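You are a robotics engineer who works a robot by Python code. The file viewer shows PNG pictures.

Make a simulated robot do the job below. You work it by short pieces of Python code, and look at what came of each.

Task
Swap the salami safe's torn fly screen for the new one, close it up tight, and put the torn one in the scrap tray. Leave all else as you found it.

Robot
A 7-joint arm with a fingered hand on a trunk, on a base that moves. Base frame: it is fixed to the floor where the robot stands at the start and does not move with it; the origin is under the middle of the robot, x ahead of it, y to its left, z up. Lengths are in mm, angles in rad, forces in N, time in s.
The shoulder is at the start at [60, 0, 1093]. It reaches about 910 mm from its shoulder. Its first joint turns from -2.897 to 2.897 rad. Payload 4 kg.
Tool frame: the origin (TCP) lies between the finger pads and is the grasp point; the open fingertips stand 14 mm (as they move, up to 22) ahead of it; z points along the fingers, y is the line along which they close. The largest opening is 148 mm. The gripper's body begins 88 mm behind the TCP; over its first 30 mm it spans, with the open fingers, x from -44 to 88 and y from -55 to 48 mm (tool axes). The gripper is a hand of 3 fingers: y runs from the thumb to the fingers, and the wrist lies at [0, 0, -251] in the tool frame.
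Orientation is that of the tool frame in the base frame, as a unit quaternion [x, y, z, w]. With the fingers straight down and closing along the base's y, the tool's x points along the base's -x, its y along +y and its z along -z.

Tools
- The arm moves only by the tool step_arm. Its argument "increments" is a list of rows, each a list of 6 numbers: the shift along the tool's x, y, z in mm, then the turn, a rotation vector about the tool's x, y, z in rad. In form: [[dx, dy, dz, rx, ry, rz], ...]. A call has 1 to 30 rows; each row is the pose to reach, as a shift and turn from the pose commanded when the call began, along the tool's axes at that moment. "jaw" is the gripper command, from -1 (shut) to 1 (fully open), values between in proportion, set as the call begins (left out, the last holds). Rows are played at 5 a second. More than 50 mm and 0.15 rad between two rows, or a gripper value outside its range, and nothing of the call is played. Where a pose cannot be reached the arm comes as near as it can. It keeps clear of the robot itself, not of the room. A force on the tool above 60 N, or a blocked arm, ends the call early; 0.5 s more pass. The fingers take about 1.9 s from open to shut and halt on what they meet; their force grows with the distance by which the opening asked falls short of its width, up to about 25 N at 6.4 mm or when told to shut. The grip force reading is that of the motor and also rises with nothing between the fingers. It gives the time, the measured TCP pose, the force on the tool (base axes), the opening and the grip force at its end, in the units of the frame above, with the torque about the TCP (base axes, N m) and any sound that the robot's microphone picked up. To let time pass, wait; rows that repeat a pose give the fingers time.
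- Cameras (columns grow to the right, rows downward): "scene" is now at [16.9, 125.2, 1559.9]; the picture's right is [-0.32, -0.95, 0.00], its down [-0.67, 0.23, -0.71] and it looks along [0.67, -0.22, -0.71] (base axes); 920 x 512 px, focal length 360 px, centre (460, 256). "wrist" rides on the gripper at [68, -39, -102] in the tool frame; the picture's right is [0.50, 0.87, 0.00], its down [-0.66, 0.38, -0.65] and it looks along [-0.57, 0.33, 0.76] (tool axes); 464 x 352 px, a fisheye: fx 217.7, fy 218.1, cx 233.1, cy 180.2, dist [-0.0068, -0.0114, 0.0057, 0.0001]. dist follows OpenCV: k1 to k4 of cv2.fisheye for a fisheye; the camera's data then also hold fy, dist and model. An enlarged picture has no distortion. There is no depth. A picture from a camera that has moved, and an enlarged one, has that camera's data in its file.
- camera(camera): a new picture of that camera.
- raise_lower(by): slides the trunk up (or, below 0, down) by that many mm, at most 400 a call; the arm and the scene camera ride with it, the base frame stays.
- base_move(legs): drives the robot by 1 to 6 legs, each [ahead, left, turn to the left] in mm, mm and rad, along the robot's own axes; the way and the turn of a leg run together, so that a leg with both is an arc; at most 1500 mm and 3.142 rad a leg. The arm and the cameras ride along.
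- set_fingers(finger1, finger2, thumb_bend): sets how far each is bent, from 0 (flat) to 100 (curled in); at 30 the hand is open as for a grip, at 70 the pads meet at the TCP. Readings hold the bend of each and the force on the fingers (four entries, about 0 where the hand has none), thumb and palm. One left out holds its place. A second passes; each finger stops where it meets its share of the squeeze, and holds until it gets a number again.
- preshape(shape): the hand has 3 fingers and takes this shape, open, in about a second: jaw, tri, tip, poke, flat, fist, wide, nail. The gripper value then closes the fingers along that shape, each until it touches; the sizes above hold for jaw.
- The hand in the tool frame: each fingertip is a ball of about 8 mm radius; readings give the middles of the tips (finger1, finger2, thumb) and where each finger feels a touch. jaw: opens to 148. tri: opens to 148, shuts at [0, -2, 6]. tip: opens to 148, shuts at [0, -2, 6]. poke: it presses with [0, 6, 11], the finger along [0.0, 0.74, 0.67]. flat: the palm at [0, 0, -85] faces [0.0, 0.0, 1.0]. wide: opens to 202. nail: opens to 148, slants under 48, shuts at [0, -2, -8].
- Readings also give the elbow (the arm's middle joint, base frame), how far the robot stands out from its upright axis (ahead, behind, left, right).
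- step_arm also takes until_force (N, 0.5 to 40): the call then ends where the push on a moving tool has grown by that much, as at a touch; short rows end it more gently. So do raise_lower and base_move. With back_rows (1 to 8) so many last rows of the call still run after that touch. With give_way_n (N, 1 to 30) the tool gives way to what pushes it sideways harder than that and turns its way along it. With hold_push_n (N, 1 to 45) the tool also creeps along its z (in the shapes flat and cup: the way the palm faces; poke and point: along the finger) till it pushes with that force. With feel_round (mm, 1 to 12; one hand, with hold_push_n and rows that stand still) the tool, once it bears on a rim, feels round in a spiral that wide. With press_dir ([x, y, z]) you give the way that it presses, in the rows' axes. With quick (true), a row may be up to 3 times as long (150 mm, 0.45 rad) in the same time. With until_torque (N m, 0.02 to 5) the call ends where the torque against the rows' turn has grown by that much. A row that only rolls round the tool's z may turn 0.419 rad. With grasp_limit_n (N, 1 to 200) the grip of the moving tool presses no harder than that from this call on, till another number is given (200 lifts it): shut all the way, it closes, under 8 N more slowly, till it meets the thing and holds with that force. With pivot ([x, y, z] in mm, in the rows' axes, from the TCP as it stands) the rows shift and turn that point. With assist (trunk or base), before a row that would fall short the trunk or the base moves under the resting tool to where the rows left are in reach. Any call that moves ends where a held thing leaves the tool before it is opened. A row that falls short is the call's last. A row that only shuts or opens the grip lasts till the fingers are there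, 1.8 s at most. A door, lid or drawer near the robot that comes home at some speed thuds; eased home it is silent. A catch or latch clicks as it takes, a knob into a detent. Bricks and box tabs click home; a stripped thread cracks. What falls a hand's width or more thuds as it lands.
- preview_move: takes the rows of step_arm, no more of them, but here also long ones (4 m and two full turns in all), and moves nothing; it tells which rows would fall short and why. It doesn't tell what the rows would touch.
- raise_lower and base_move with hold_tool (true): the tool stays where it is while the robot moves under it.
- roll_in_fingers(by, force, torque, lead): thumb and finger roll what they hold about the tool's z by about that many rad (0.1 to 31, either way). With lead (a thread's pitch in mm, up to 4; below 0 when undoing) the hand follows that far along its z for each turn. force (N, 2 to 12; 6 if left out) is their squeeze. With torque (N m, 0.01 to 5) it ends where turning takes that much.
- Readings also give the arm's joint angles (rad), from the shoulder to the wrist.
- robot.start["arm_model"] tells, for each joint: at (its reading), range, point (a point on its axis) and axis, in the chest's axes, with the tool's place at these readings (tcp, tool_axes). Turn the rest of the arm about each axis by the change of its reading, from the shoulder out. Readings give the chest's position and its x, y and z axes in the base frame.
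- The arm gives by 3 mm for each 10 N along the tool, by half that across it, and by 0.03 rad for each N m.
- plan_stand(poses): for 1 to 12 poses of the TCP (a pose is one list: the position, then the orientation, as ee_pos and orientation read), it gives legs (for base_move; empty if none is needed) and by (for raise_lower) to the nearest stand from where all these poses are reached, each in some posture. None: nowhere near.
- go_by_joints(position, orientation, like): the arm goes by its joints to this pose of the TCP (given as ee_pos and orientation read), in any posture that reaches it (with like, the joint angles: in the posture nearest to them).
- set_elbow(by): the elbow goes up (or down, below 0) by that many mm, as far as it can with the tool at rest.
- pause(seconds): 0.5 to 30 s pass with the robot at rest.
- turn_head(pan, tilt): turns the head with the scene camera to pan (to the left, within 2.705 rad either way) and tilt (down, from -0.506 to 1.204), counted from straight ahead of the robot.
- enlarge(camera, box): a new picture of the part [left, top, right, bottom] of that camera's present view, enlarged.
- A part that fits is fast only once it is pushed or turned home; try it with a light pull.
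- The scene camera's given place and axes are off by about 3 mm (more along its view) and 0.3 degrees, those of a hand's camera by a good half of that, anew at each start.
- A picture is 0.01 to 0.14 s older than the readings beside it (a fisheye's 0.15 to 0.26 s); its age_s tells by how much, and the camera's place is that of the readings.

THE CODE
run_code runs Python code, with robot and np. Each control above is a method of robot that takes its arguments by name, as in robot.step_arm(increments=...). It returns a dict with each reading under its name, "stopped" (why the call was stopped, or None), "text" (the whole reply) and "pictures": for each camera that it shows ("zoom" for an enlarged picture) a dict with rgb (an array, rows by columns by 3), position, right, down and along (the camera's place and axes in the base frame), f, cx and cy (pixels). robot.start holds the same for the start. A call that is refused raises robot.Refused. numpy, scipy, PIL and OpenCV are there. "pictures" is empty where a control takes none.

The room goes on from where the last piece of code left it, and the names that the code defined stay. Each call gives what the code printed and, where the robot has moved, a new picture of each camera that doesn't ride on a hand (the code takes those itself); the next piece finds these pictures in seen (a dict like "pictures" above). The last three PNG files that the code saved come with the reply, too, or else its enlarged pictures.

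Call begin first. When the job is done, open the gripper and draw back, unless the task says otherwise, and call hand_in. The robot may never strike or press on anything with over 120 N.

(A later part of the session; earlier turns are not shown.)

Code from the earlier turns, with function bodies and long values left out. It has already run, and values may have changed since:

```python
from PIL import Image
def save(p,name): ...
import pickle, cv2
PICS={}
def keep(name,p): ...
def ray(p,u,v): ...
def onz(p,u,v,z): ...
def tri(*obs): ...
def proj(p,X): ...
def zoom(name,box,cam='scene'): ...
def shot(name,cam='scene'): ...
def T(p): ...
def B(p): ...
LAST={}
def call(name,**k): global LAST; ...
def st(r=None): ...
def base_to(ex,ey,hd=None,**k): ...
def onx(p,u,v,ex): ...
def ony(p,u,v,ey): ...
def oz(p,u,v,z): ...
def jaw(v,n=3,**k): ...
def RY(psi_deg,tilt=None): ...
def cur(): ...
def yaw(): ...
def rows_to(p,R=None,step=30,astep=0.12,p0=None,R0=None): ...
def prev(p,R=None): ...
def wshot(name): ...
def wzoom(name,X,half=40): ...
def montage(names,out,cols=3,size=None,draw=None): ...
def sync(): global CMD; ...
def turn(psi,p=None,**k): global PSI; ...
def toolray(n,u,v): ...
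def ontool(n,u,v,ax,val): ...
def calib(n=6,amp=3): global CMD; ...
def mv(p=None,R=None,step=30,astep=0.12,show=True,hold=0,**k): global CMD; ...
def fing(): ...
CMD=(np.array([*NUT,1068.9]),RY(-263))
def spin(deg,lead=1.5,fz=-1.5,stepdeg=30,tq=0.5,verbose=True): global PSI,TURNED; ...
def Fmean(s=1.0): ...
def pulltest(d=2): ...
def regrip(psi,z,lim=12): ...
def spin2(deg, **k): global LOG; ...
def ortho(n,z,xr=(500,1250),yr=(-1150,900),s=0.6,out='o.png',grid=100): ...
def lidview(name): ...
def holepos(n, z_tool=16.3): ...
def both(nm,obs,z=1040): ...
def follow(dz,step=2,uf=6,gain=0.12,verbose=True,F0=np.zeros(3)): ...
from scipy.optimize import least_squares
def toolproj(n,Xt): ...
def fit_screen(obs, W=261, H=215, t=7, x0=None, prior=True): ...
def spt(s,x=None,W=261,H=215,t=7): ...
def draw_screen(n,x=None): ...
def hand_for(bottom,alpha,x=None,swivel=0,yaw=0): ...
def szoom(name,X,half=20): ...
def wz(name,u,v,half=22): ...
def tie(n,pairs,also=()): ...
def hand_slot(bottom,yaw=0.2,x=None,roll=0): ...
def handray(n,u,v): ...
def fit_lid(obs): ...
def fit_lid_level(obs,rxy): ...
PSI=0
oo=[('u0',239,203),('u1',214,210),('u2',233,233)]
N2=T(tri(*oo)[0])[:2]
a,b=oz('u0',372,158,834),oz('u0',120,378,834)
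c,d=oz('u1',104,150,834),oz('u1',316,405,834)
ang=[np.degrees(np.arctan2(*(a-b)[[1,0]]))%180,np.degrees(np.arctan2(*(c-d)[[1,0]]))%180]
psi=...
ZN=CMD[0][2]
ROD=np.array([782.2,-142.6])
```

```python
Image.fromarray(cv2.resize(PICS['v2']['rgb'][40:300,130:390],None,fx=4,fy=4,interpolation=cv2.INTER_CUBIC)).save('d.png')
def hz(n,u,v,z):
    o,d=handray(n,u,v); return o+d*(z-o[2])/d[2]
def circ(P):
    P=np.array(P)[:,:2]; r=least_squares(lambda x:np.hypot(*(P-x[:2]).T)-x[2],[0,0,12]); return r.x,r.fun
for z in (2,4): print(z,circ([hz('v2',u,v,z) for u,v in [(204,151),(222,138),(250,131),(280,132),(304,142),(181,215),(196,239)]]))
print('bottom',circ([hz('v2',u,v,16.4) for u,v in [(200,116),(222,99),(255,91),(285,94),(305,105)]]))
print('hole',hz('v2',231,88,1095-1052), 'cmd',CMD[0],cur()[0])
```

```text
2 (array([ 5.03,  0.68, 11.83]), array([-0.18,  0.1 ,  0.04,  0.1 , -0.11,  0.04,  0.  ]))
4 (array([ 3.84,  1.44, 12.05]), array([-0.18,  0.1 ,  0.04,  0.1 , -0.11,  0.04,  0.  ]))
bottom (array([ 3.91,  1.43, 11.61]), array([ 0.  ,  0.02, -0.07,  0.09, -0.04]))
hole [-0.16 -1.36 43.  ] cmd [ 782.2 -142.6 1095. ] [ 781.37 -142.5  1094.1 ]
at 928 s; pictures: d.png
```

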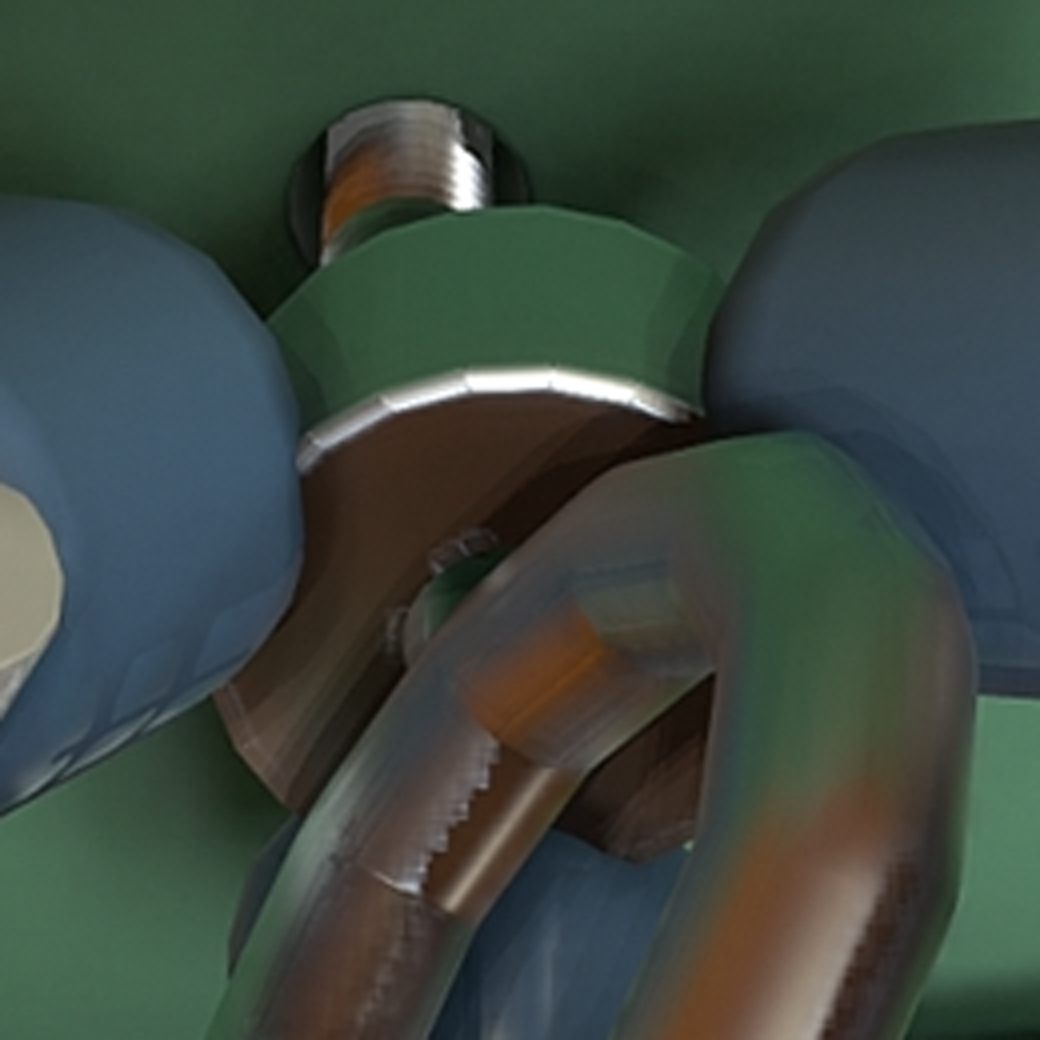

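```python
OFF=np.array([3.85,1.45,0])
d=CMD[1]@np.array([-3.95,-2.5,0]); mv(CMD[0]+d+[0,0,-10],step=2,until_force=2.5)
call('pause',seconds=0.5); wz('v3',232,168,55)
r=mv(CMD[0]+[0,0,-14],step=0.7,until_force=2.5); print(Fmean()); fing()
wz('v4',232,168,55); montage(['v3','v4'],'m.png',cols=2); szoom('aL',[782,-142,1070],14); Image.fromarray(PICS['aL']['rgb']).save('aL.png')
```

```text
t 929.3 T [ 785.75 -141.58 1084.6 ] y [-0.768, 0.64, 0.001] z [0.001, 0.003, -1.0] F [ 0.13 -0.33 -1.2 ] M [-0.02  0.   -0.02] w 18.6 g 15.8 stop None []
   q [-0.321, 0.597, -0.365, 1.333, 0.216, 1.25, -2.531] err [-0.9  -0.39 -0.4 ] [ 0.15 -0.07  0.21]
t 933.0 T [ 787.22 -142.39 1076.7 ] y [-0.768, 0.64, 0.003] z [-0.003, 0.001, -1.0] F [-0.43 -1.55 -3.2 ] M [0.02 0.03 0.  ] w 18.7 g 15.5 stop stopped in row 13: the force on the tool changed by as much as was asked; the commanded pose now lies on the row's line, as far along as the tool got []
   q [-0.319, 0.609, -0.361, 1.344, 0.218, 1.229, -2.531] err [ 0.56 -1.21  0.  ] [0.07 0.15 0.21]
(array([-0.7, -1.9, -2.4]), array([-0.03,  0.01,  0.03]))
   tips [[17.0, 11.1, 4.9], [-11.1, 9.0, 4.6], [-1.2, -13.8, 5.2]] ff [16.0, 13.4, 0.1, 0.0, 9.1, 0.0] touch [[12.4, 9.0, 4.7], [-6.0, 7.8, 4.8], [1.8, -9.8, 5.2]]
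at 934 s; pictures: scene, m.png, aL.png
```

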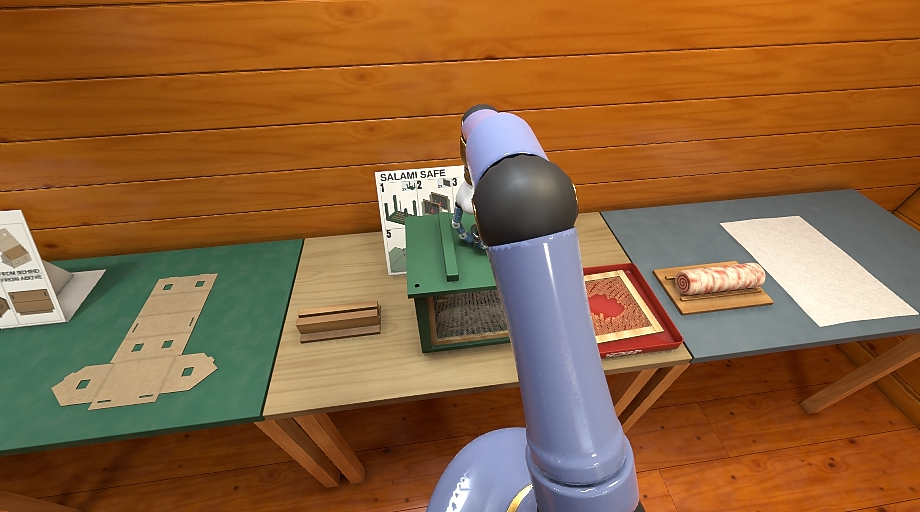

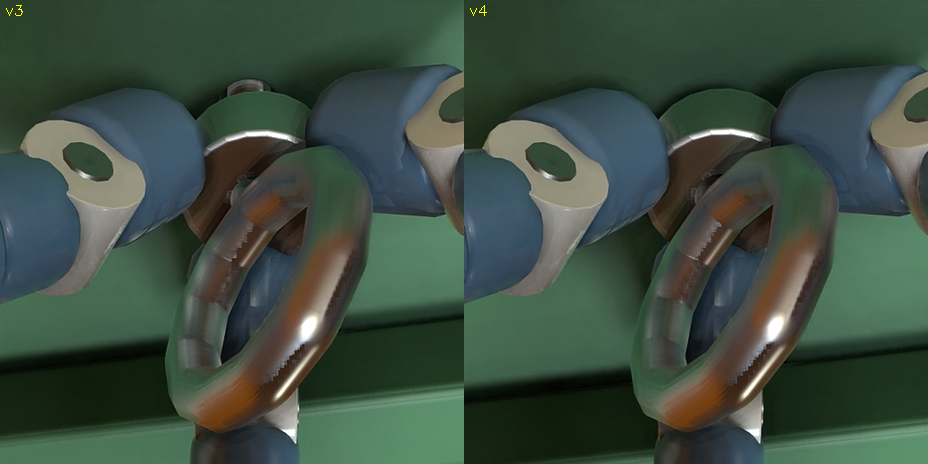

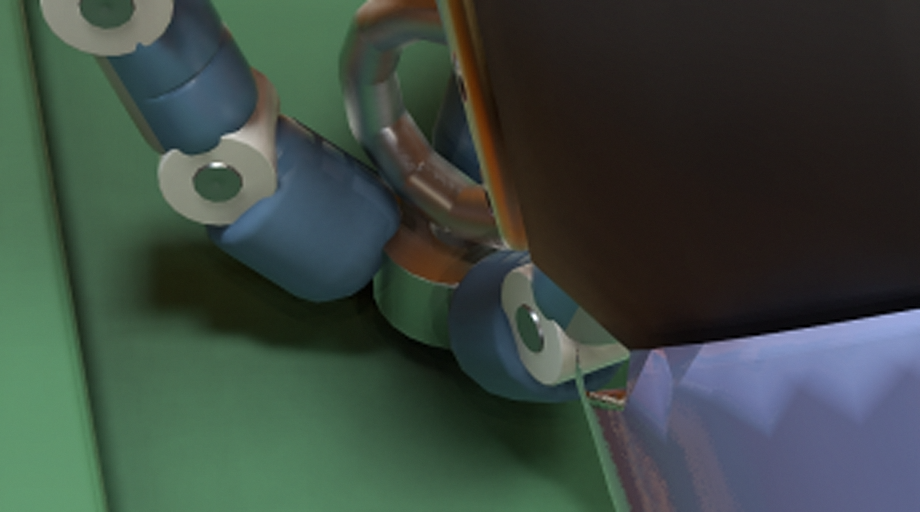

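```python
TIGHT=0; LOG2=[]
def screw(deg,off,lead=1.5,fz=1.5,stepdeg=15,tq=0.25,verbose=True):
    global PSI,TIGHT,CMD
    for i in range(int(round(deg/stepdeg))):
        F=T(LAST['wrist_force'])
        N=CMD[0]+CMD[1]@off+np.array([np.clip(F[0]*0.07,-.4,.4),np.clip(F[1]*0.07,-.4,.4),-lead*stepdeg/360+np.clip((F[2]-fz)*0.12,-.4,.4)])
        R=RY(PSI-stepdeg)
        r=mv(N-R@off,R,astep=0.09,show=False,hold=1,until_torque=tq)
        if r['stopped']:
            d=(yaw()-PSI+180)%360-180; PSI+=d; TIGHT-=d
        else: PSI-=stepdeg; TIGHT+=stepdeg
        LOG2.append((TIGHT,*N,*T(r['wrist_force']),r['wrist_torque'][2]))
        if verbose: print(round(TIGHT),round(PSI),'N',N,'z',cur()[0][2],'F',T(r['wrist_force']),'Mz',r['wrist_torque'][2],'w',r['width'],'q7',r['joint angles'][6],r['stopped'])
        if r['stopped']: break
    return r
mv(CMD[0]+[0,-0.4,-1],step=0.5,show=False); print(Fmean())
screw(300,OFF); fing()
d=pulltest(); wz('v5',232,168,55); montage(['v4','v5'],'m.png',cols=2)
```

```text
(array([ 0.7 , -1.07,  0.3 ]), array([ 0.01,  0.02, -0.02]))
15 35 N [ 783.12 -143.67 1075.49] z 1076.2 F [0.66 1.19 0.4 ] Mz 0.04 w 19.2 q7 -2.286 None
30 20 N [ 783.16 -143.59 1075.3 ] z 1075.2 F [0.98 0.31 4.  ] Mz 0.05 w 19.3 q7 -2.044 None
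45 5 N [ 783.23 -143.57 1075.54] z 1074.6 F [-0.66 -1.19  0.7 ] Mz 0.05 w 19.3 q7 -1.803 None
60 -10 N [ 783.19 -143.65 1075.38] z 1076.0 F [-0.87 -0.74  0.2 ] Mz 0.05 w 19.5 q7 -1.578 None
75 -25 N [ 783.13 -143.7  1075.16] z 1075.6 F [-1.32 -0.95  0.7 ] Mz 0.05 w 19.7 q7 -1.335 None
90 -40 N [ 783.03 -143.77 1075.  ] z 1074.1 F [-0.05 -1.22  0.9 ] Mz 0.05 w 19.7 q7 -1.114 None
105 -55 N [ 783.03 -143.85 1074.87] z 1075.2 F [ 0.05 -0.73 -0.3 ] Mz 0.07 w 19.7 q7 -0.871 None
120 -70 N [ 783.03 -143.91 1074.59] z 1075.1 F [-0.98  2.15  0.9 ] Mz 0.06 w 19.7 q7 -0.632 None
135 -85 N [ 782.96 -143.76 1074.45] z 1074.4 F [-0.53 -0.6   2.4 ] Mz 0.05 w 19.9 q7 -0.403 None
150 -100 N [ 782.93 -143.8  1074.5 ] z 1074.4 F [-1.86  0.39  3.1 ] Mz 0.01 w 19.7 q7 -0.161 None
165 -115 N [ 782.8  -143.77 1074.63] z 1075.9 F [-0.82  0.99 -0.3 ] Mz 0.04 w 19.7 q7 0.082 None
180 -130 N [ 782.74 -143.7  1074.35] z 1074.7 F [-0.52  1.44  3.3 ] Mz 0.09 w 19.7 q7 0.309 None
195 -145 N [ 782.7 -143.6 1074.5] z 1075.1 F [0.12 2.53 0.3 ] Mz 0.06 w 20.0 q7 0.553 None
210 -160 N [ 782.71 -143.42 1074.3 ] z 1074.0 F [-0.54  0.83  0.4 ] Mz 0.08 w 20.0 q7 0.798 None
225 -175 N [ 782.67 -143.37 1074.1 ] z 1074.4 F [0.03 1.63 0.6 ] Mz 0.08 w 20.0 q7 1.028 None
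240 -190 N [ 782.68 -143.25 1073.93] z 1074.0 F [0.32 1.06 1.1 ] Mz 0.04 w 20.0 q7 1.276 None
255 -205 N [ 782.7  -143.18 1073.82] z 1074.9 F [0.11 1.51 2.8 ] Mz 0.06 w 20.0 q7 1.515 None
270 -220 N [ 782.71 -143.07 1073.92] z 1074.1 F [0.89 0.84 2.5 ] Mz 0.06 w 20.0 q7 1.772 None
285 -235 N [ 782.77 -143.01 1073.97] z 1073.6 F [1.4  0.32 1.  ] Mz 0.02 w 19.9 q7 2.021 None
300 -250 N [ 782.87 -142.99 1073.85] z 1074.3 F [0.77 0.25 1.  ] Mz 0.04 w 19.9 q7 2.267 None
   tips [[16.9, 10.5, 4.9], [-9.8, 9.8, 5.6], [-1.2, -13.8, 5.2]] ff [16.6, 13.9, 0.0, 0.0, 10.6, 0.0] touch [[12.8, 8.5, 4.5], [-6.0, 7.0, 5.0], [2.3, -9.0, 4.7]]
pull [0.94 0.11 1.1 ] [-1.14 -0.58 -1.8 ] 1074.6
at 966 s; pictures: scene, m.png
```

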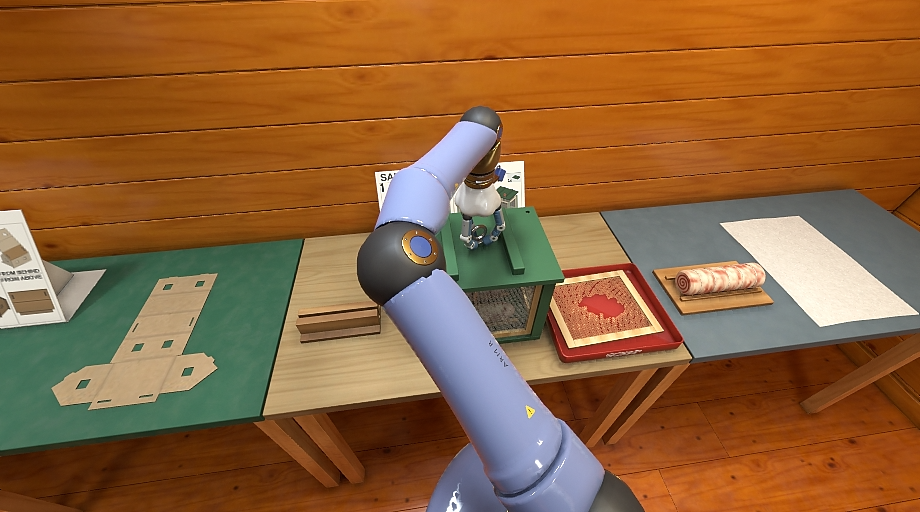

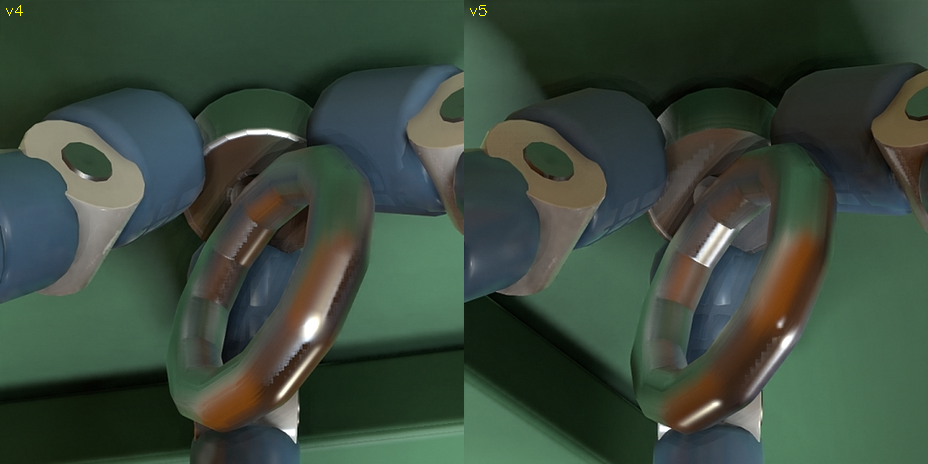

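```python
d=pulltest(3.5)
NUT=np.array([782.6,-143.0]); Z0=np.zeros(3)
if d<-4:
    for k in range(4):
        regrip(50,1075.3-1.5*TIGHT/360,lim=14)
        n0=len(LOG2); r=screw(300,Z0,stepdeg=30,verbose=False,tq=0.2); print(np.array(LOG2[n0:]),r['stopped'])
        if r['stopped']: break
wshot('w41');
```

```text
pull [-0.31 -0.04  1.3 ] [-0.56 -0.7  -6.6 ] 1073.9
t 985.1 T [ 782.31 -142.9  1073.8 ] y [-0.765, 0.643, -0.001] z [-0.001, -0.003, -1.0] F [-1.08 -0.28  0.1 ] M [-0.03 -0.   -0.02] w 21.2 g 9.9 stop None []
   tips [[14.4, 9.3, 5.0], [-14.0, 8.2, 5.1], [0.3, -17.1, 5.6]] ff [8.1, 7.7, 0.1, 0.0, 7.9, 0.1] touch [[10.2, 7.0, 4.6], [-9.9, 5.3, 5.5], [-1.0, -10.6, 5.4]]
[[ 330.    782.52 -143.02 1073.76   -0.25   -1.17   -0.4     0.05]
 [ 360.    782.51 -143.1  1073.4    -0.65   -0.68    0.5     0.01]
 [ 390.    782.46 -143.15 1073.16    1.22    0.46    1.      0.01]
 [ 420.    782.55 -143.12 1072.97    0.88    2.27    0.9     0.04]
 [ 450.    782.61 -142.96 1072.78   -0.76    0.26    0.4     0.04]
 [ 480.    782.56 -142.94 1072.52    4.16   -1.58    2.4     0.03]
 [ 510.    782.85 -143.05 1072.5    -0.53   -2.04    0.5     0.03]
 [ 540.    782.81 -143.19 1072.26   -0.74    0.36   -0.1     0.07]
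 [ 570.    782.76 -143.17 1071.94    0.05   -1.24    1.      0.01]
 [ 600.    782.76 -143.26 1071.76   -1.02    0.01    3.4     0.02]] None
t 1018.5 T [ 782.02 -142.84 1071.2 ] y [-0.765, 0.643, 0.0] z [-0.003, -0.003, -1.0] F [-0.6   1.04 -0.1 ] M [-0.02 -0.03  0.02] w 19.6 g 9.5 stop None []
   tips [[13.8, 8.3, 5.7], [-15.0, 9.0, 6.1], [0.0, -18.3, 5.4]] ff [8.9, 9.2, 0.0, 0.1, 8.7, 0.0] touch [[9.1, 4.8, 6.2], [-10.0, 6.0, 6.2], [0.8, -11.9, 3.8]]
[[ 630.    782.56 -142.93 1072.48    0.01    1.02    0.8     0.03]
 [ 660.    782.56 -142.86 1072.27    0.77    0.25   -0.6     0.02]
 [ 690.    782.61 -142.84 1071.9     2.97   -0.93   -0.1     0.04]
 [ 720.    782.82 -142.9  1071.58   -1.15    0.34   -0.3     0.05]
 [ 750.    782.74 -142.88 1071.24   -0.02   -0.1     0.4     0.02]
 [ 780.    782.74 -142.89 1070.98   -1.01   -1.42    0.7     0.03]
 [ 810.    782.67 -142.99 1070.76   -1.      0.11    0.4     0.07]
 [ 840.    782.6  -142.98 1070.5    -0.71    0.05    1.3     0.01]
 [ 870.    782.55 -142.97 1070.36   -0.01    0.92    1.3     0.04]
 [ 900.    782.55 -142.91 1070.21    1.55    2.54    0.7     0.01]] None
t 1051.3 T [ 781.85 -142.19 1071.5 ] y [-0.763, 0.647, 0.002] z [-0.004, -0.001, -1.0] F [ 0.59 -0.12 -0.1 ] M [ 0.02 -0.01 -0.06] w 17.8 g 10.0 stop None []
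   tips [[14.4, 8.2, 5.3], [-13.6, 7.6, 6.0], [0.4, -16.9, 5.8]] ff [7.6, 9.8, 0.0, 0.0, 9.2, 0.0] touch [[9.0, 7.4, 5.3], [-9.6, 4.8, 6.5], [-0.5, -12.0, 6.5]]
[[ 930.    782.64 -143.01 1071.23    1.27   -0.78   -0.3     0.01]
 [ 960.    782.73 -143.06 1070.89   -0.81    1.5     0.8     0.08]
 [ 990.    782.67 -142.96 1070.68   -0.23    2.81   -0.2     0.03]
 [1020.    782.66 -142.76 1070.35    1.77    0.14    0.5     0.04]
 [1050.    782.78 -142.75 1070.11    1.35   -0.38    0.5    -0.01]
 [1080.    782.88 -142.78 1069.86    3.19   -0.36   -0.3     0.04]
 [1110.    783.1  -142.8  1069.52   -0.51    0.      0.6     0.05]
 [1140.    783.06 -142.8  1069.29    0.62   -0.95    0.3     0.08]
 [1170.    783.11 -142.87 1069.02   -0.78   -2.29    1.3     0.04]
 [1200.    783.05 -143.03 1068.87   -1.12   -0.48    0.6     0.01]] None
t 1086.4 T [ 781.65 -142.15 1069.7 ] y [-0.765, 0.643, 0.001] z [-0.005, -0.004, -1.0] F [-0.7  -1.39  0.  ] M [-0.03 -0.    0.02] w 18.6 g 14.5 stop None []
   tips [[13.7, 8.3, 6.2], [-14.2, 8.4, 4.7], [0.2, -16.9, 6.5]] ff [13.3, 10.7, 0.0, 0.1, 13.2, 0.0] touch [[9.9, 5.2, 6.4], [-11.5, 6.6, 5.1], [0.9, -11.8, 5.2]]
[[1230.    782.55 -143.1  1069.99   -0.98    0.2    -0.4     0.07]
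 [1260.    782.48 -143.08 1069.64    2.     -0.21    0.1     0.02]
 [1290.    782.62 -143.1  1069.35    3.01    1.21   -0.4     0.04]
 [1320.    782.83 -143.01 1069.      2.95    1.43    0.2     0.09]
 [1350.    783.04 -142.91 1068.71    3.52   -0.74    0.8     0.02]
 [1380.    783.29 -142.96 1068.51    0.62   -0.95    3.2     0.09]
 [1410.    783.33 -143.03 1068.58    0.15   -0.75    0.1     0.09]
 [1440.    783.34 -143.08 1068.29   -0.66    0.24    2.7     0.09]
 [1470.    783.29 -143.07 1068.31   -0.44    0.81    2.4     0.09]
 [1500.    783.26 -143.01 1068.29   -0.73   -1.07    4.2     0.1 ]] None
at 1104 s; pictures: scene, w41.png
```

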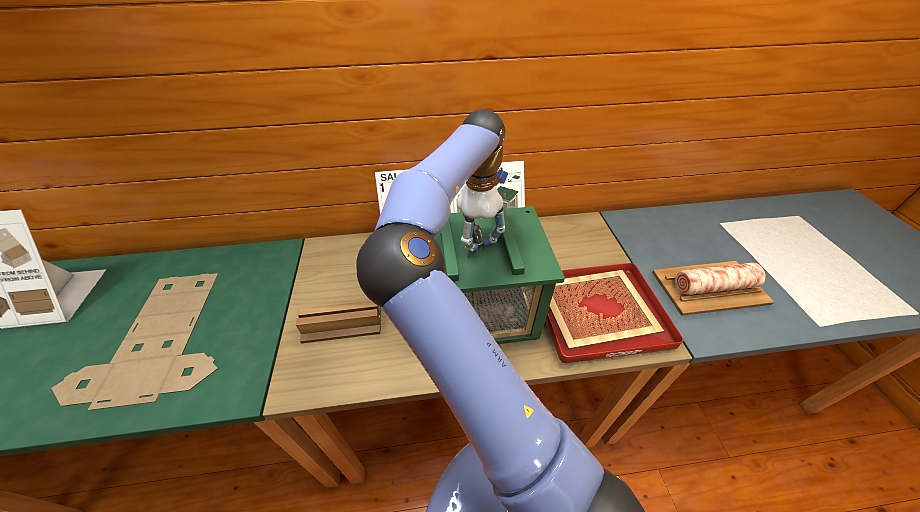

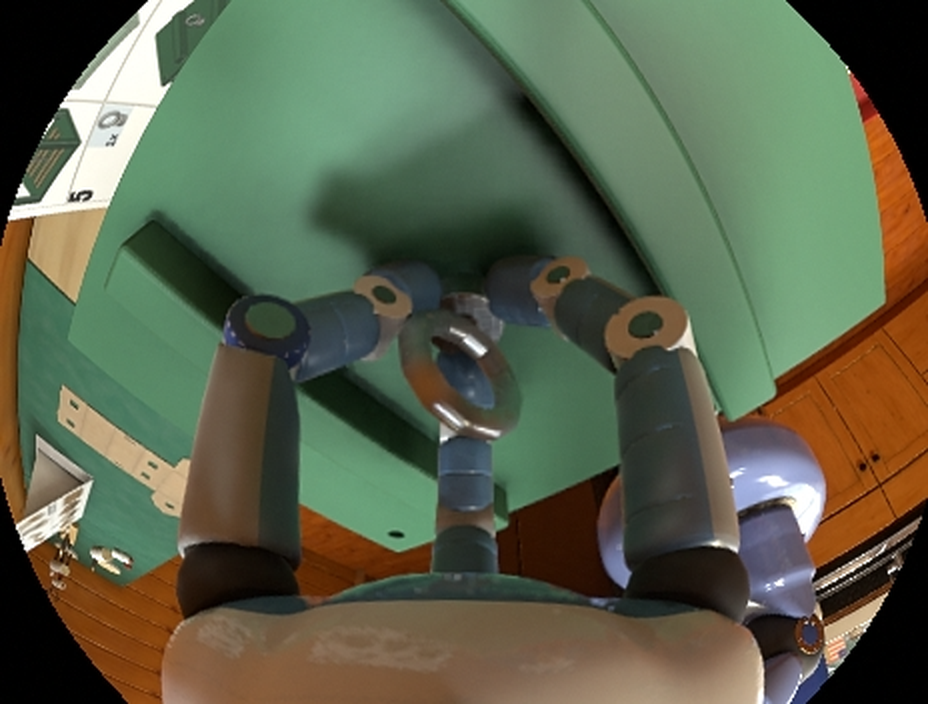

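```python
regrip(50,1070.0,lim=200); jaw(-1,3)
def screw_end(deg,stepdeg=15,tq=0.25,stop=0.2):
    global PSI,TIGHT
    for i in range(int(deg/stepdeg)):
        F=T(LAST['wrist_force'])
        p=CMD[0]+[np.clip(F[0]*0.07,-.4,.4),np.clip(F[1]*0.07,-.4,.4),-1.5*stepdeg/360]; p[2]=max(p[2],1069.0)
        r=mv(p,RY(PSI-stepdeg),astep=0.05,show=False,hold=1,until_torque=tq)
        if r['stopped']:
            d=(yaw()-PSI+180)%360-180; PSI+=d; TIGHT-=d
        else: PSI-=stepdeg; TIGHT+=stepdeg
        print(round(TIGHT),round(PSI),CMD[0],'F',T(r['wrist_force']),'Mz',r['wrist_torque'][2],r['stopped'],[l for l in r['text'].split('\n') if 'click' in l or 'crack' in l])
        if r['stopped'] or r['wrist_torque'][2]>stop: return True
    return False
done=screw_end(300); fing(); wshot('w42');
```

```text
t 1121.5 T [ 781.68 -143.48 1068.7 ] y [-0.764, 0.646, 0.0] z [-0.003, -0.003, -1.0] F [ 0.08 -2.57 -0.7 ] M [-0.   -0.01 -0.05] w 17.9 g 24.7 stop None []
   tips [[13.0, 6.9, 5.3], [-14.6, 8.3, 6.5], [0.4, -16.3, 5.5]] ff [20.1, 23.7, 0.0, 0.0, 22.9, 0.1] touch [[8.8, 5.6, 4.8], [-11.1, 6.2, 6.7], [-1.8, -12.0, 5.1]]
1515 35 [ 782.59 -143.16 1069.94] F [-1.55 -0.08 -2.2 ] Mz 0.07 None []
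1530 20 [ 782.48 -143.16 1069.88] F [-2.99 -0.6  -3.  ] Mz 0.03 None []
1545 5 [ 782.27 -143.2  1069.81] F [-4.93 -0.61  0.5 ] Mz 0.05 None []
1560 -10 [ 781.93 -143.25 1069.75] F [-1.59  2.17  0.7 ] Mz 0.05 None []
1575 -25 [ 781.82 -143.09 1069.69] F [-3.55  2.07 -0.3 ] Mz 0.02 None []
1590 -40 [ 781.57 -142.95 1069.62] F [0.32 2.49 0.1 ] Mz 0.07 None []
1605 -55 [ 781.59 -142.77 1069.56] F [-0.56  3.69 -0.2 ] Mz 0.02 None []
1620 -70 [ 781.55 -142.52 1069.5 ] F [-0.32  1.91  0.3 ] Mz 0.06 None []
1635 -85 [ 781.53 -142.38 1069.44] F [3.43 2.25 0.  ] Mz 0.08 None []
1650 -100 [ 781.77 -142.23 1069.38] F [1.73 2.4  0.4 ] Mz 0.03 None []
1665 -115 [ 781.89 -142.06 1069.31] F [4.21 1.57 0.7 ] Mz 0.08 None []
1680 -130 [ 782.18 -141.95 1069.25] F [ 2.83  3.29 -0.4 ] Mz 0.04 None []
1695 -145 [ 782.38 -141.72 1069.19] F [ 1.88  0.22 -0.6 ] Mz 0.08 None []
1710 -160 [ 782.51 -141.7  1069.12] F [ 2.94 -0.1  -0.6 ] Mz 0.09 None []
1725 -175 [ 782.72 -141.71 1069.06] F [ 5.77 -1.72  0.5 ] Mz 0.08 None []
1740 -190 [ 783.12 -141.83 1069.  ] F [ 2.57  0.59 -0.5 ] Mz 0.05 None []
1755 -205 [ 783.3  -141.79 1069.  ] F [ 2.32 -2.12 -0.5 ] Mz 0.06 None []
1770 -220 [ 783.46 -141.94 1069.  ] F [ 4.32 -1.82  0.  ] Mz 0.09 None []
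1785 -235 [ 783.76 -142.06 1069.  ] F [ 0.68 -3.61  0.4 ] Mz 0.09 None []
1800 -250 [ 783.81 -142.32 1069.  ] F [ 2.46 -3.37  0.3 ] Mz 0.05 None []
   tips [[13.0, 8.5, 5.6], [-14.3, 9.0, 4.5], [-0.2, -16.0, 4.6]] ff [21.2, 28.5, 0.0, 0.1, 21.7, 0.1] touch [[9.1, 7.4, 5.2], [-10.5, 6.1, 6.1], [-0.6, -11.9, 5.5]]
at 1160 s; pictures: scene, w42.png
```

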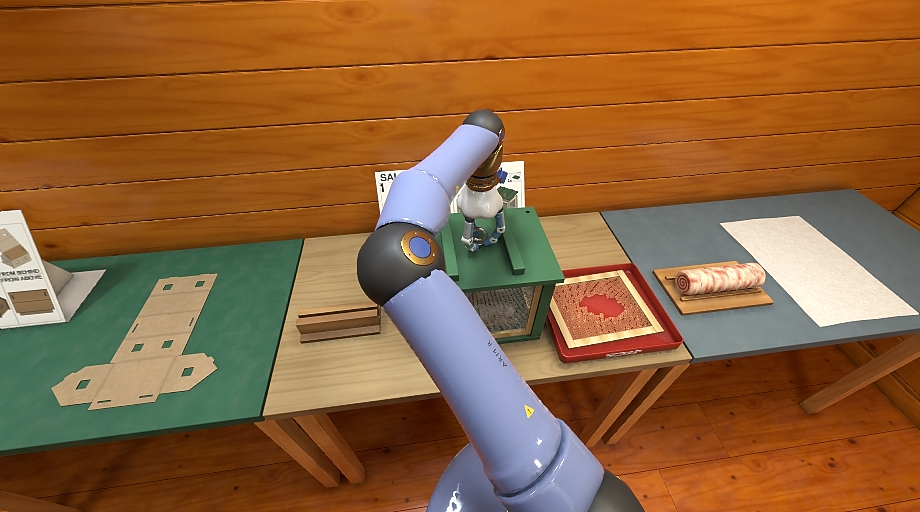

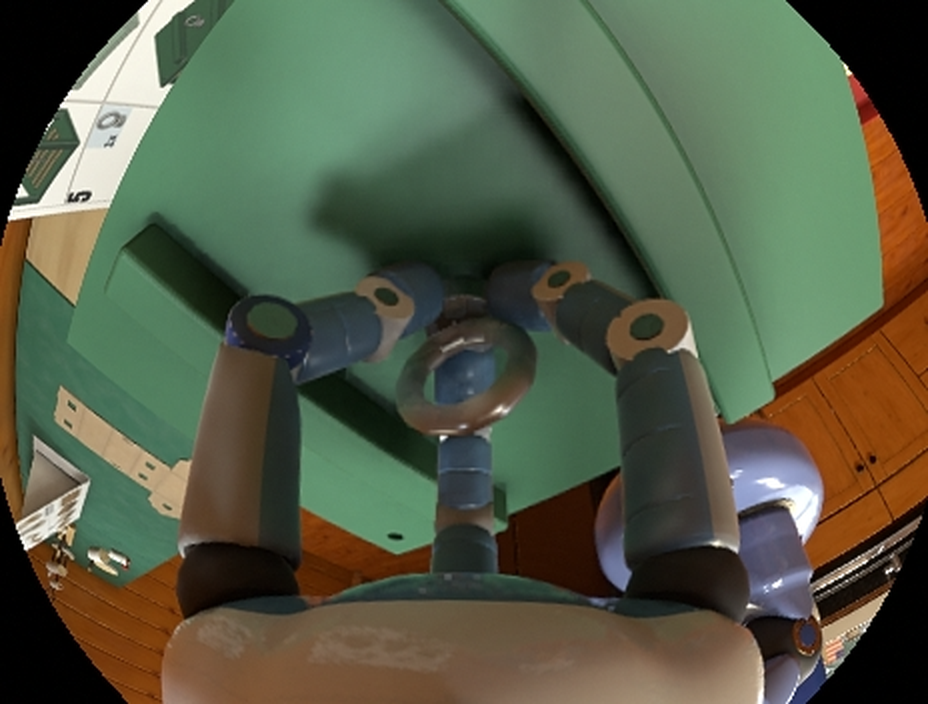

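```python
NUT=np.array([782.6,-142.5])
regrip(8,1069.6,lim=200); jaw(-1,3)
done=screw_end(250,stepdeg=10); fing(); wshot('w43');
```

```text
t 1173.6 T [ 781.07 -141.52 1071.1 ] y [-0.141, 0.99, 0.005] z [-0.008, 0.004, -1.0] F [-2.37  2.33  5.5 ] M [ 0.08  0.17 -0.03] w 21.4 g 0.0 stop None []
   tips [[15.3, 10.6, 6.8], [-17.6, 9.9, 5.6], [0.4, -19.2, 5.2]] ff [7.7, 0.2, 0.1, 0.1, 0.5, 0.0] touch [[16.9, 7.0, 16.5], None, [0.7, -11.8, 5.4]]
1810 -2 [ 782.34 -142.26 1069.56] F [-2.93  4.08  3.8 ] Mz 0.09 None []
1820 -12 [ 782.13 -141.97 1069.52] F [-1.6   5.03  2.9 ] Mz 0.06 None []
1830 -22 [ 782.02 -141.62 1069.47] F [0.92 3.9  2.2 ] Mz 0.15 None []
1840 -32 [ 782.08 -141.35 1069.43] F [1.2  2.81 1.1 ] Mz 0.1 None []
1850 -42 [ 782.17 -141.15 1069.39] F [4.21 4.02 3.1 ] Mz 0.22 None []
   tips [[9.5, 7.9, 5.5], [-14.8, 7.9, 5.1], [0.1, -18.2, 4.9]] ff [27.5, 23.2, 0.1, 0.0, 26.6, 0.0] touch [[7.8, 4.8, 6.8], [-9.7, 5.3, 5.3], [-0.1, -13.2, 5.0]]
at 1181 s; pictures: scene, w43.png
```

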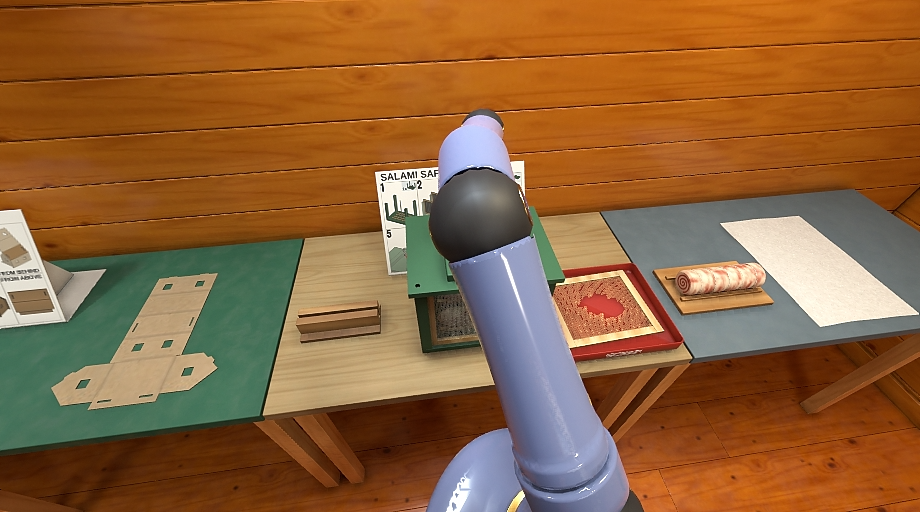

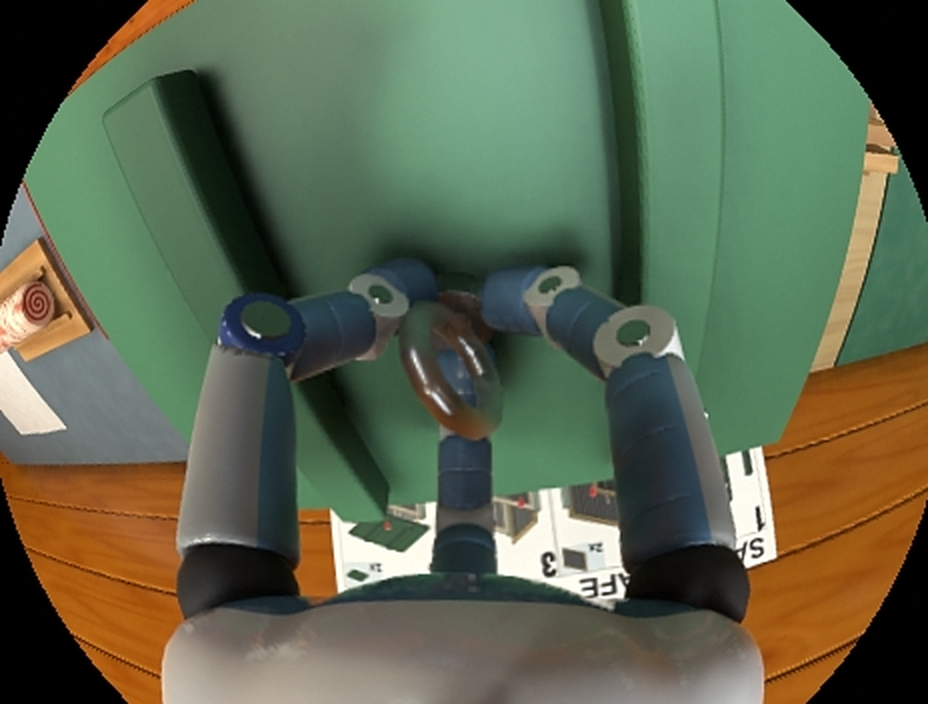

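```python
def ringlook(tag):
    jaw(-0.25,6)
    mv([*NUT,1160],step=15,show=False); call('pause',seconds=0.6)
    return wzoom(tag,[*NUT,1072],32)
ringlook('g0'); montage(['g0','c-60'],'m.png',cols=2); print(PSI)
```

```text
-42
at 1187 s; pictures: scene, m.png
```

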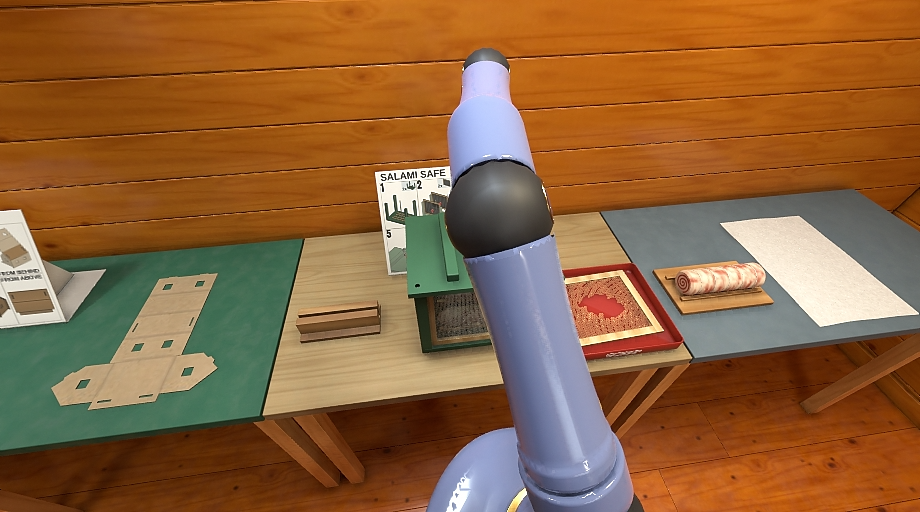

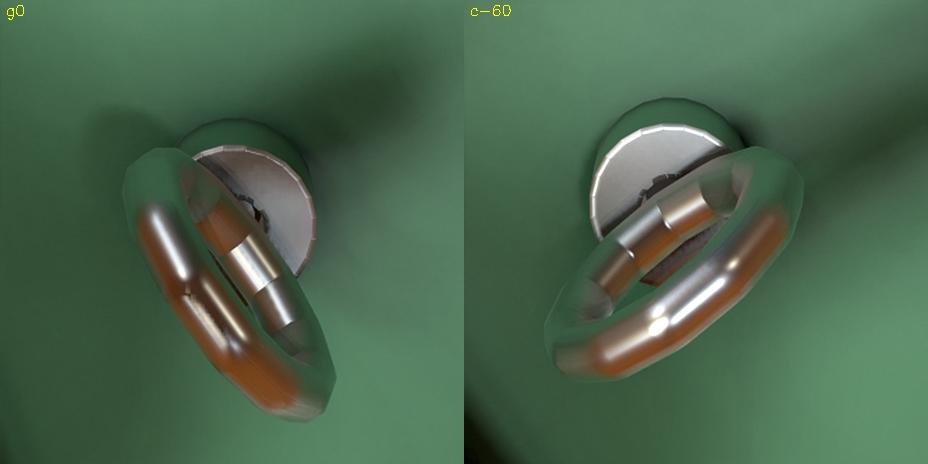

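```python
def ringang(n,p,q):
    a,b=oz(n,*p,1086),oz(n,*q,1086); return np.degrees(np.arctan2(*(a-b)[[1,0]]))%180,(a+b)/2
print(ringang('g0',(140,155),(322,412)),ringang('c-60',(333,165),(88,360)), oz('g0',236,224,1064))
th=ringang('g0',(140,155),(322,412))[0]
psi=th%60
turn(psi,[*NUT,1130],show=False); calib(amp=2)
mv([*NUT,1085],step=8,show=False); mv([*NUT,1070.2],step=2,until_force=3)
jaw(-1,8,grasp_limit_n=8); st(); fing()
jaw(-1,6,grasp_limit_n=200); st(); fing()
call('pause',seconds=0.5); wz('x0',232,168,55)
def tighten(n,stepdeg=5,stop=0.35):
    global PSI,TIGHT
    for i in range(n):
        F=T(LAST['wrist_force'])
        p=CMD[0]+[np.clip(F[0]*0.07,-.3,.3),np.clip(F[1]*0.07,-.3,.3),0]
        r=mv(p,RY(PSI-stepdeg),astep=0.03,show=False,hold=1); PSI-=stepdeg; TIGHT+=stepdeg
        F,M=Fmean(0.5)
        print(round(TIGHT),round(PSI,1),round(yaw(),1),'F',F,'Mz',M[2].round(2),r['stopped'],[l for l in r['text'].split('\n') if 'click' in l or 'crack' in l],LAST['fingertips'])
        if r['stopped'] or M[2]>stop: return True
tighten(14)
wz('x1',232,168,55); montage(['x0','x1'],'m.png',cols=2)
```

```text
(np.float64(22.067630648456003), array([ 782.98, -141.85, 1086.  ])) (np.float64(99.37234201160264), array([ 781.83, -143.78, 1086.  ])) [ 782.49 -141.83 1064.  ]
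calib mean [-0.3   0.17 -1.68] [-0.09 -0.24 -0.04] sd [0.62 0.65 0.58] [0. 0. 0.]
t 1196.5 T [ 782.45 -142.21 1071.1 ] y [-0.375, 0.927, 0.002] z [-0.008, -0.001, -1.0] F [ 0.55 -0.32 -0.6 ] M [-0.03  0.01  0.  ] w 54.3 g 0.1 stop None []
   q [-0.391, 0.618, -0.475, 1.368, 0.283, 1.229, -2.089] err [-0.15  0.29  0.9 ] [-0.04  0.46 -0.04]
t 1199.4 T [ 782.12 -142.35 1071.  ] y [-0.375, 0.927, 0.002] z [-0.008, -0.001, -1.0] F [-2.55  0.02 -0.5 ] M [0.05 0.02 0.01] w 18.9 g 5.7 stop None []
   tips [[14.9, 7.9, 6.0], [-14.8, 9.0, 6.1], [-0.2, -18.7, 6.3]] ff [5.9, 4.5, 0.0, 0.0, 4.4, 0.1] touch [[8.7, 5.8, 5.9], [-9.8, 6.0, 5.7], [-1.6, -11.8, 6.1]]
t 1200.7 T [ 781.08 -142.44 1070.1 ] y [-0.373, 0.928, 0.002] z [-0.008, -0.001, -1.0] F [-2.9  -0.21  0.2 ] M [-0.02  0.02 -0.06] w 18.8 g 25.1 stop None []
   tips [[13.3, 7.4, 6.2], [-15.9, 7.8, 4.5], [0.6, -16.8, 5.0]] ff [22.3, 22.2, 0.0, 0.0, 20.5, 0.1] touch [[9.4, 4.6, 5.7], [-10.1, 6.3, 4.9], [-0.7, -12.3, 4.8]]
1855 17.1 17.3 F [-2.45  0.    0.1 ] Mz 0.02 None [] [[14.2, 6.0, 5.6], [-13.7, 9.2, 4.7], [0.3, -15.4, 5.3]]
1860 12.1 12.3 F [-4.09 -1.49 -1.  ] Mz 0.08 None [] [[14.2, 6.0, 5.6], [-13.7, 9.2, 4.7], [0.3, -15.4, 5.3]]
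1865 7.1 7.3 F [-1.72  0.56 -2.3 ] Mz 0.13 None [] [[12.4, 6.5, 5.5], [-14.2, 9.0, 5.7], [0.3, -15.4, 5.3]]
1870 2.1 2.1 F [-4.25  0.68 -3.5 ] Mz 0.13 None [] [[12.4, 6.5, 5.5], [-13.9, 9.1, 5.4], [0.3, -15.4, 5.3]]
1875 -2.9 -2.9 F [-1.67 -0.67 -2.4 ] Mz 0.12 None [] [[12.4, 6.5, 5.5], [-15.2, 8.8, 4.7], [0.3, -15.4, 5.3]]
1880 -7.9 -7.6 F [-2.1   0.23 -0.4 ] Mz 0.13 None [] [[12.4, 6.5, 5.5], [-15.2, 8.8, 4.7], [0.3, -15.4, 5.3]]
1885 -12.9 -12.5 F [-1.62  0.54  0.  ] Mz 0.17 None [] [[12.4, 6.5, 5.5], [-14.5, 8.0, 5.8], [0.3, -15.4, 5.3]]
1890 -17.9 -17.3 F [-0.54  0.83 -0.4 ] Mz 0.22 None [] [[12.4, 6.5, 5.5], [-14.5, 8.0, 5.8], [0.3, -15.4, 5.3]]
1895 -22.9 -22.6 F [-2.41 -0.31 -0.6 ] Mz 0.22 None [] [[12.4, 6.5, 5.5], [-14.5, 8.0, 5.8], [0.3, -15.4, 5.3]]
1900 -27.9 -27.2 F [-1.21  0.56  0.5 ] Mz 0.24 None [] [[12.4, 6.5, 5.5], [-14.5, 8.0, 5.8], [0.3, -15.4, 5.3]]
1905 -32.9 -32.5 F [-0.92  2.95 -0.9 ] Mz 0.28 None [] [[12.4, 6.5, 5.5], [-13.9, 9.8, 5.1], [0.0, -15.3, 5.3]]
1910 -37.9 -37.6 F [-1.01  3.48 -0.3 ] Mz 0.28 None [] [[13.6, 8.8, 6.3], [-13.9, 9.8, 5.1], [0.0, -15.3, 5.3]]
1915 -42.9 -42.8 F [ 8.26  0.93 -0.4 ] Mz 0.19 None [] [[-6.0, 12.1, -1.9], [-13.1, 7.1, 4.3], [-0.3, -17.4, 5.0]]
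1920 -47.9 -47.4 F [10.39  1.3  -0.5 ] Mz 0.28 None [] [[-5.9, 12.3, -1.5], [-13.1, 7.1, 4.3], [-0.3, -17.4, 5.0]]
at 1223 s; pictures: scene, m.png
```

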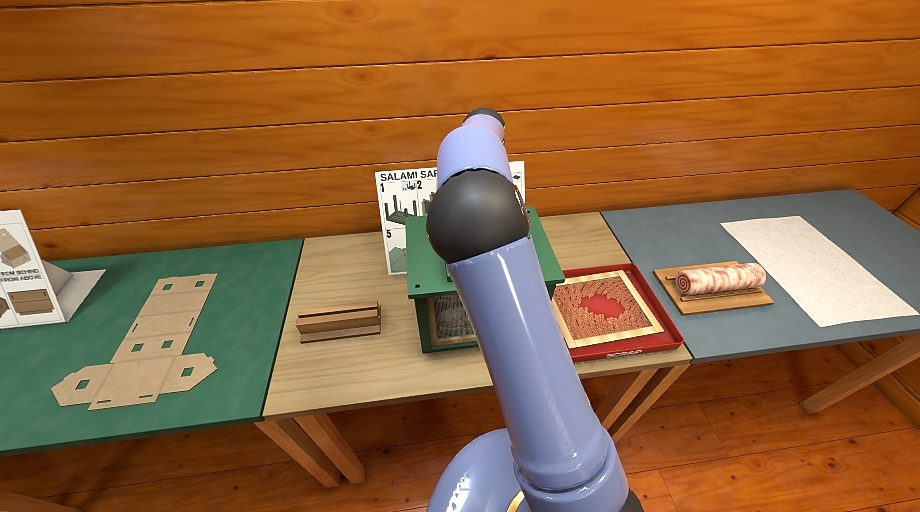

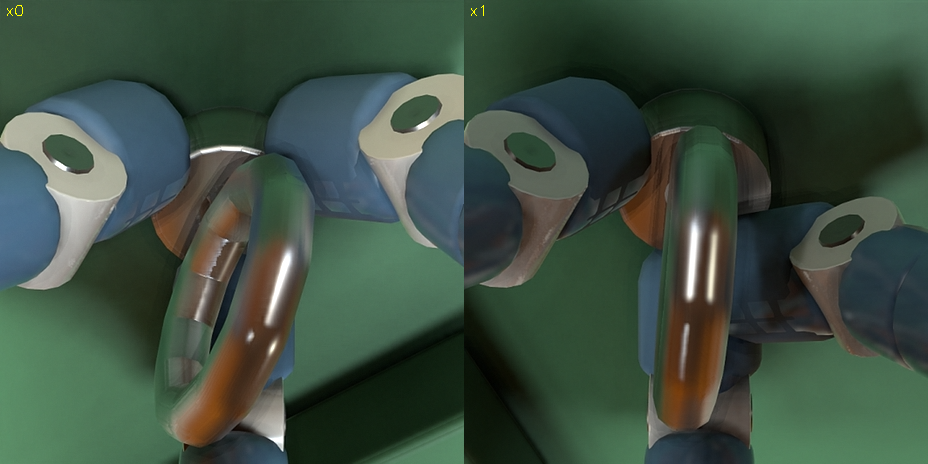

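```python
ringlook('g1'); st(); fing(); montage(['g1','g0'],'m.png',cols=2); print(PSI)
```

```text
t 1230.0 T [ 782.12 -142.35 1160.8 ] y [0.741, 0.672, -0.002] z [-0.005, 0.003, -1.0] F [ 0.88 -0.18  0.2 ] M [-0.01 -0.01 -0.03] w 54.0 g 0.0 stop None []
   tips [[30.9, 18.0, 6.4], [-31.3, 18.2, 5.8], [0.1, -35.3, 5.9]] ff [0.0, 0.1, 0.0, 0.1, 0.1, 0.1] touch None
-47.932369351544
at 1230 s; pictures: scene, m.png
```

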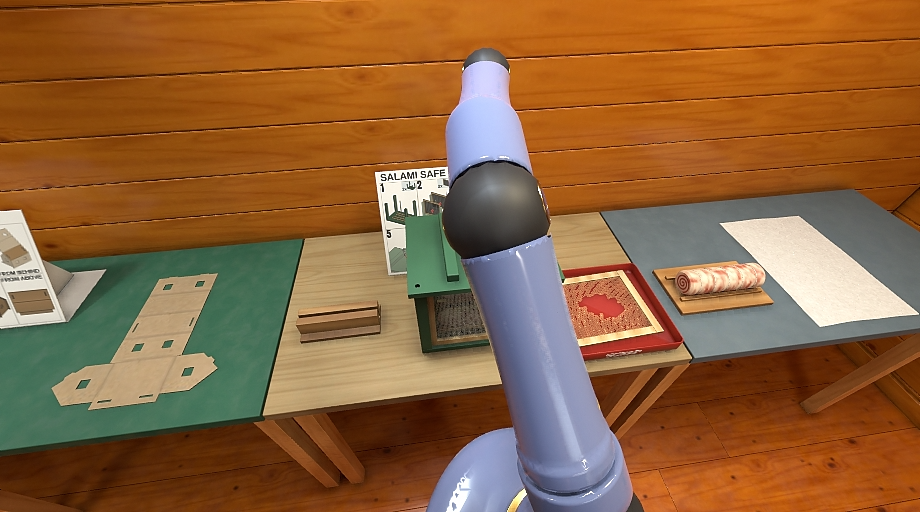

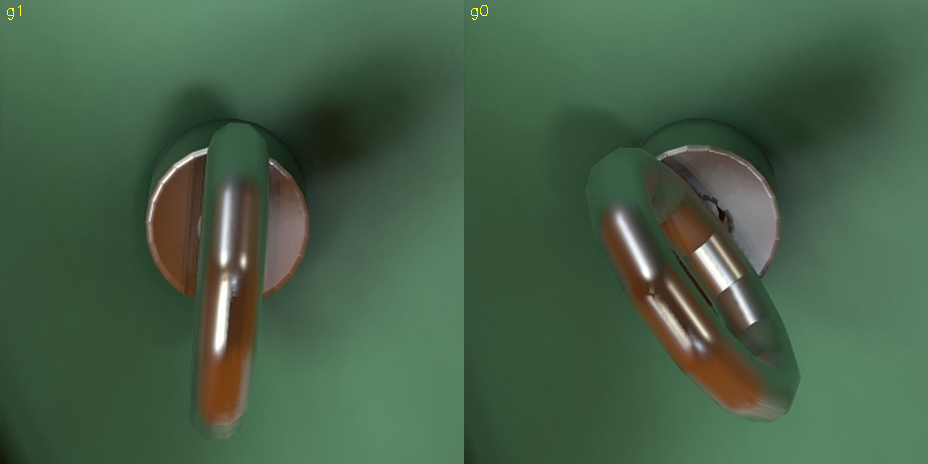

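```python
th1=ringang('g1',(238,130),(216,432))[0]; print(th1)
psi=th1-180 if th1>90 else th1
turn(psi,[*NUT,1130],show=False)
mv([*NUT,1097],step=4,until_force=3)
call('step_arm',increments=[[0]*6],grasp_limit_n=200)
call('set_fingers',finger1=62,finger2=62); call('pause',seconds=0.7); fing()
call('set_fingers',thumb_bend=69); call('pause',seconds=0.7); fing()
call('set_fingers',finger1=63,finger2=63,thumb_bend=73); print(Fmean(0.7)); fing()
wz('x2',232,160,60); montage(['x2'],'m.png',cols=1)
```

```text
157.98410561588744
t 1233.5 T [ 781.16 -142.05 1098.1 ] y [0.371, 0.929, -0.003] z [-0.006, -0.0, -1.0] F [0.67 0.27 0.6 ] M [ 0.01 -0.03  0.04] w 54.0 g 0.0 stop None []
   q [-0.483, 0.634, -0.642, 1.321, 0.375, 1.314, -1.382] err [-1.44  0.45  1.1 ] [-0.01  0.36  0.23]
   tips [[19.1, 10.8, 5.5], [-18.7, 10.0, 6.0], [0.1, -35.3, 5.9]] ff [0.1, 0.1, 0.0, 0.0, 0.0, 0.1] touch None
   tips [[19.1, 10.8, 5.5], [-18.7, 10.0, 6.0], [0.1, -10.0, 6.1]] ff [0.2, 0.0, 0.0, 0.1, 0.1, 0.0] touch None
(array([-1.07, -3.15,  0.8 ]), array([ 0.1 , -0.08,  0.02]))
   tips [[19.0, 13.0, 6.6], [-18.1, 11.4, 6.8], [-0.1, -3.2, 3.8]] ff [3.2, 2.4, 0.0, 0.0, 8.5, 0.0] touch [[17.7, 6.3, 6.9], [-17.3, 5.1, 5.9], [0.2, -2.1, -3.2]]
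at 1239 s; pictures: scene, m.png
```

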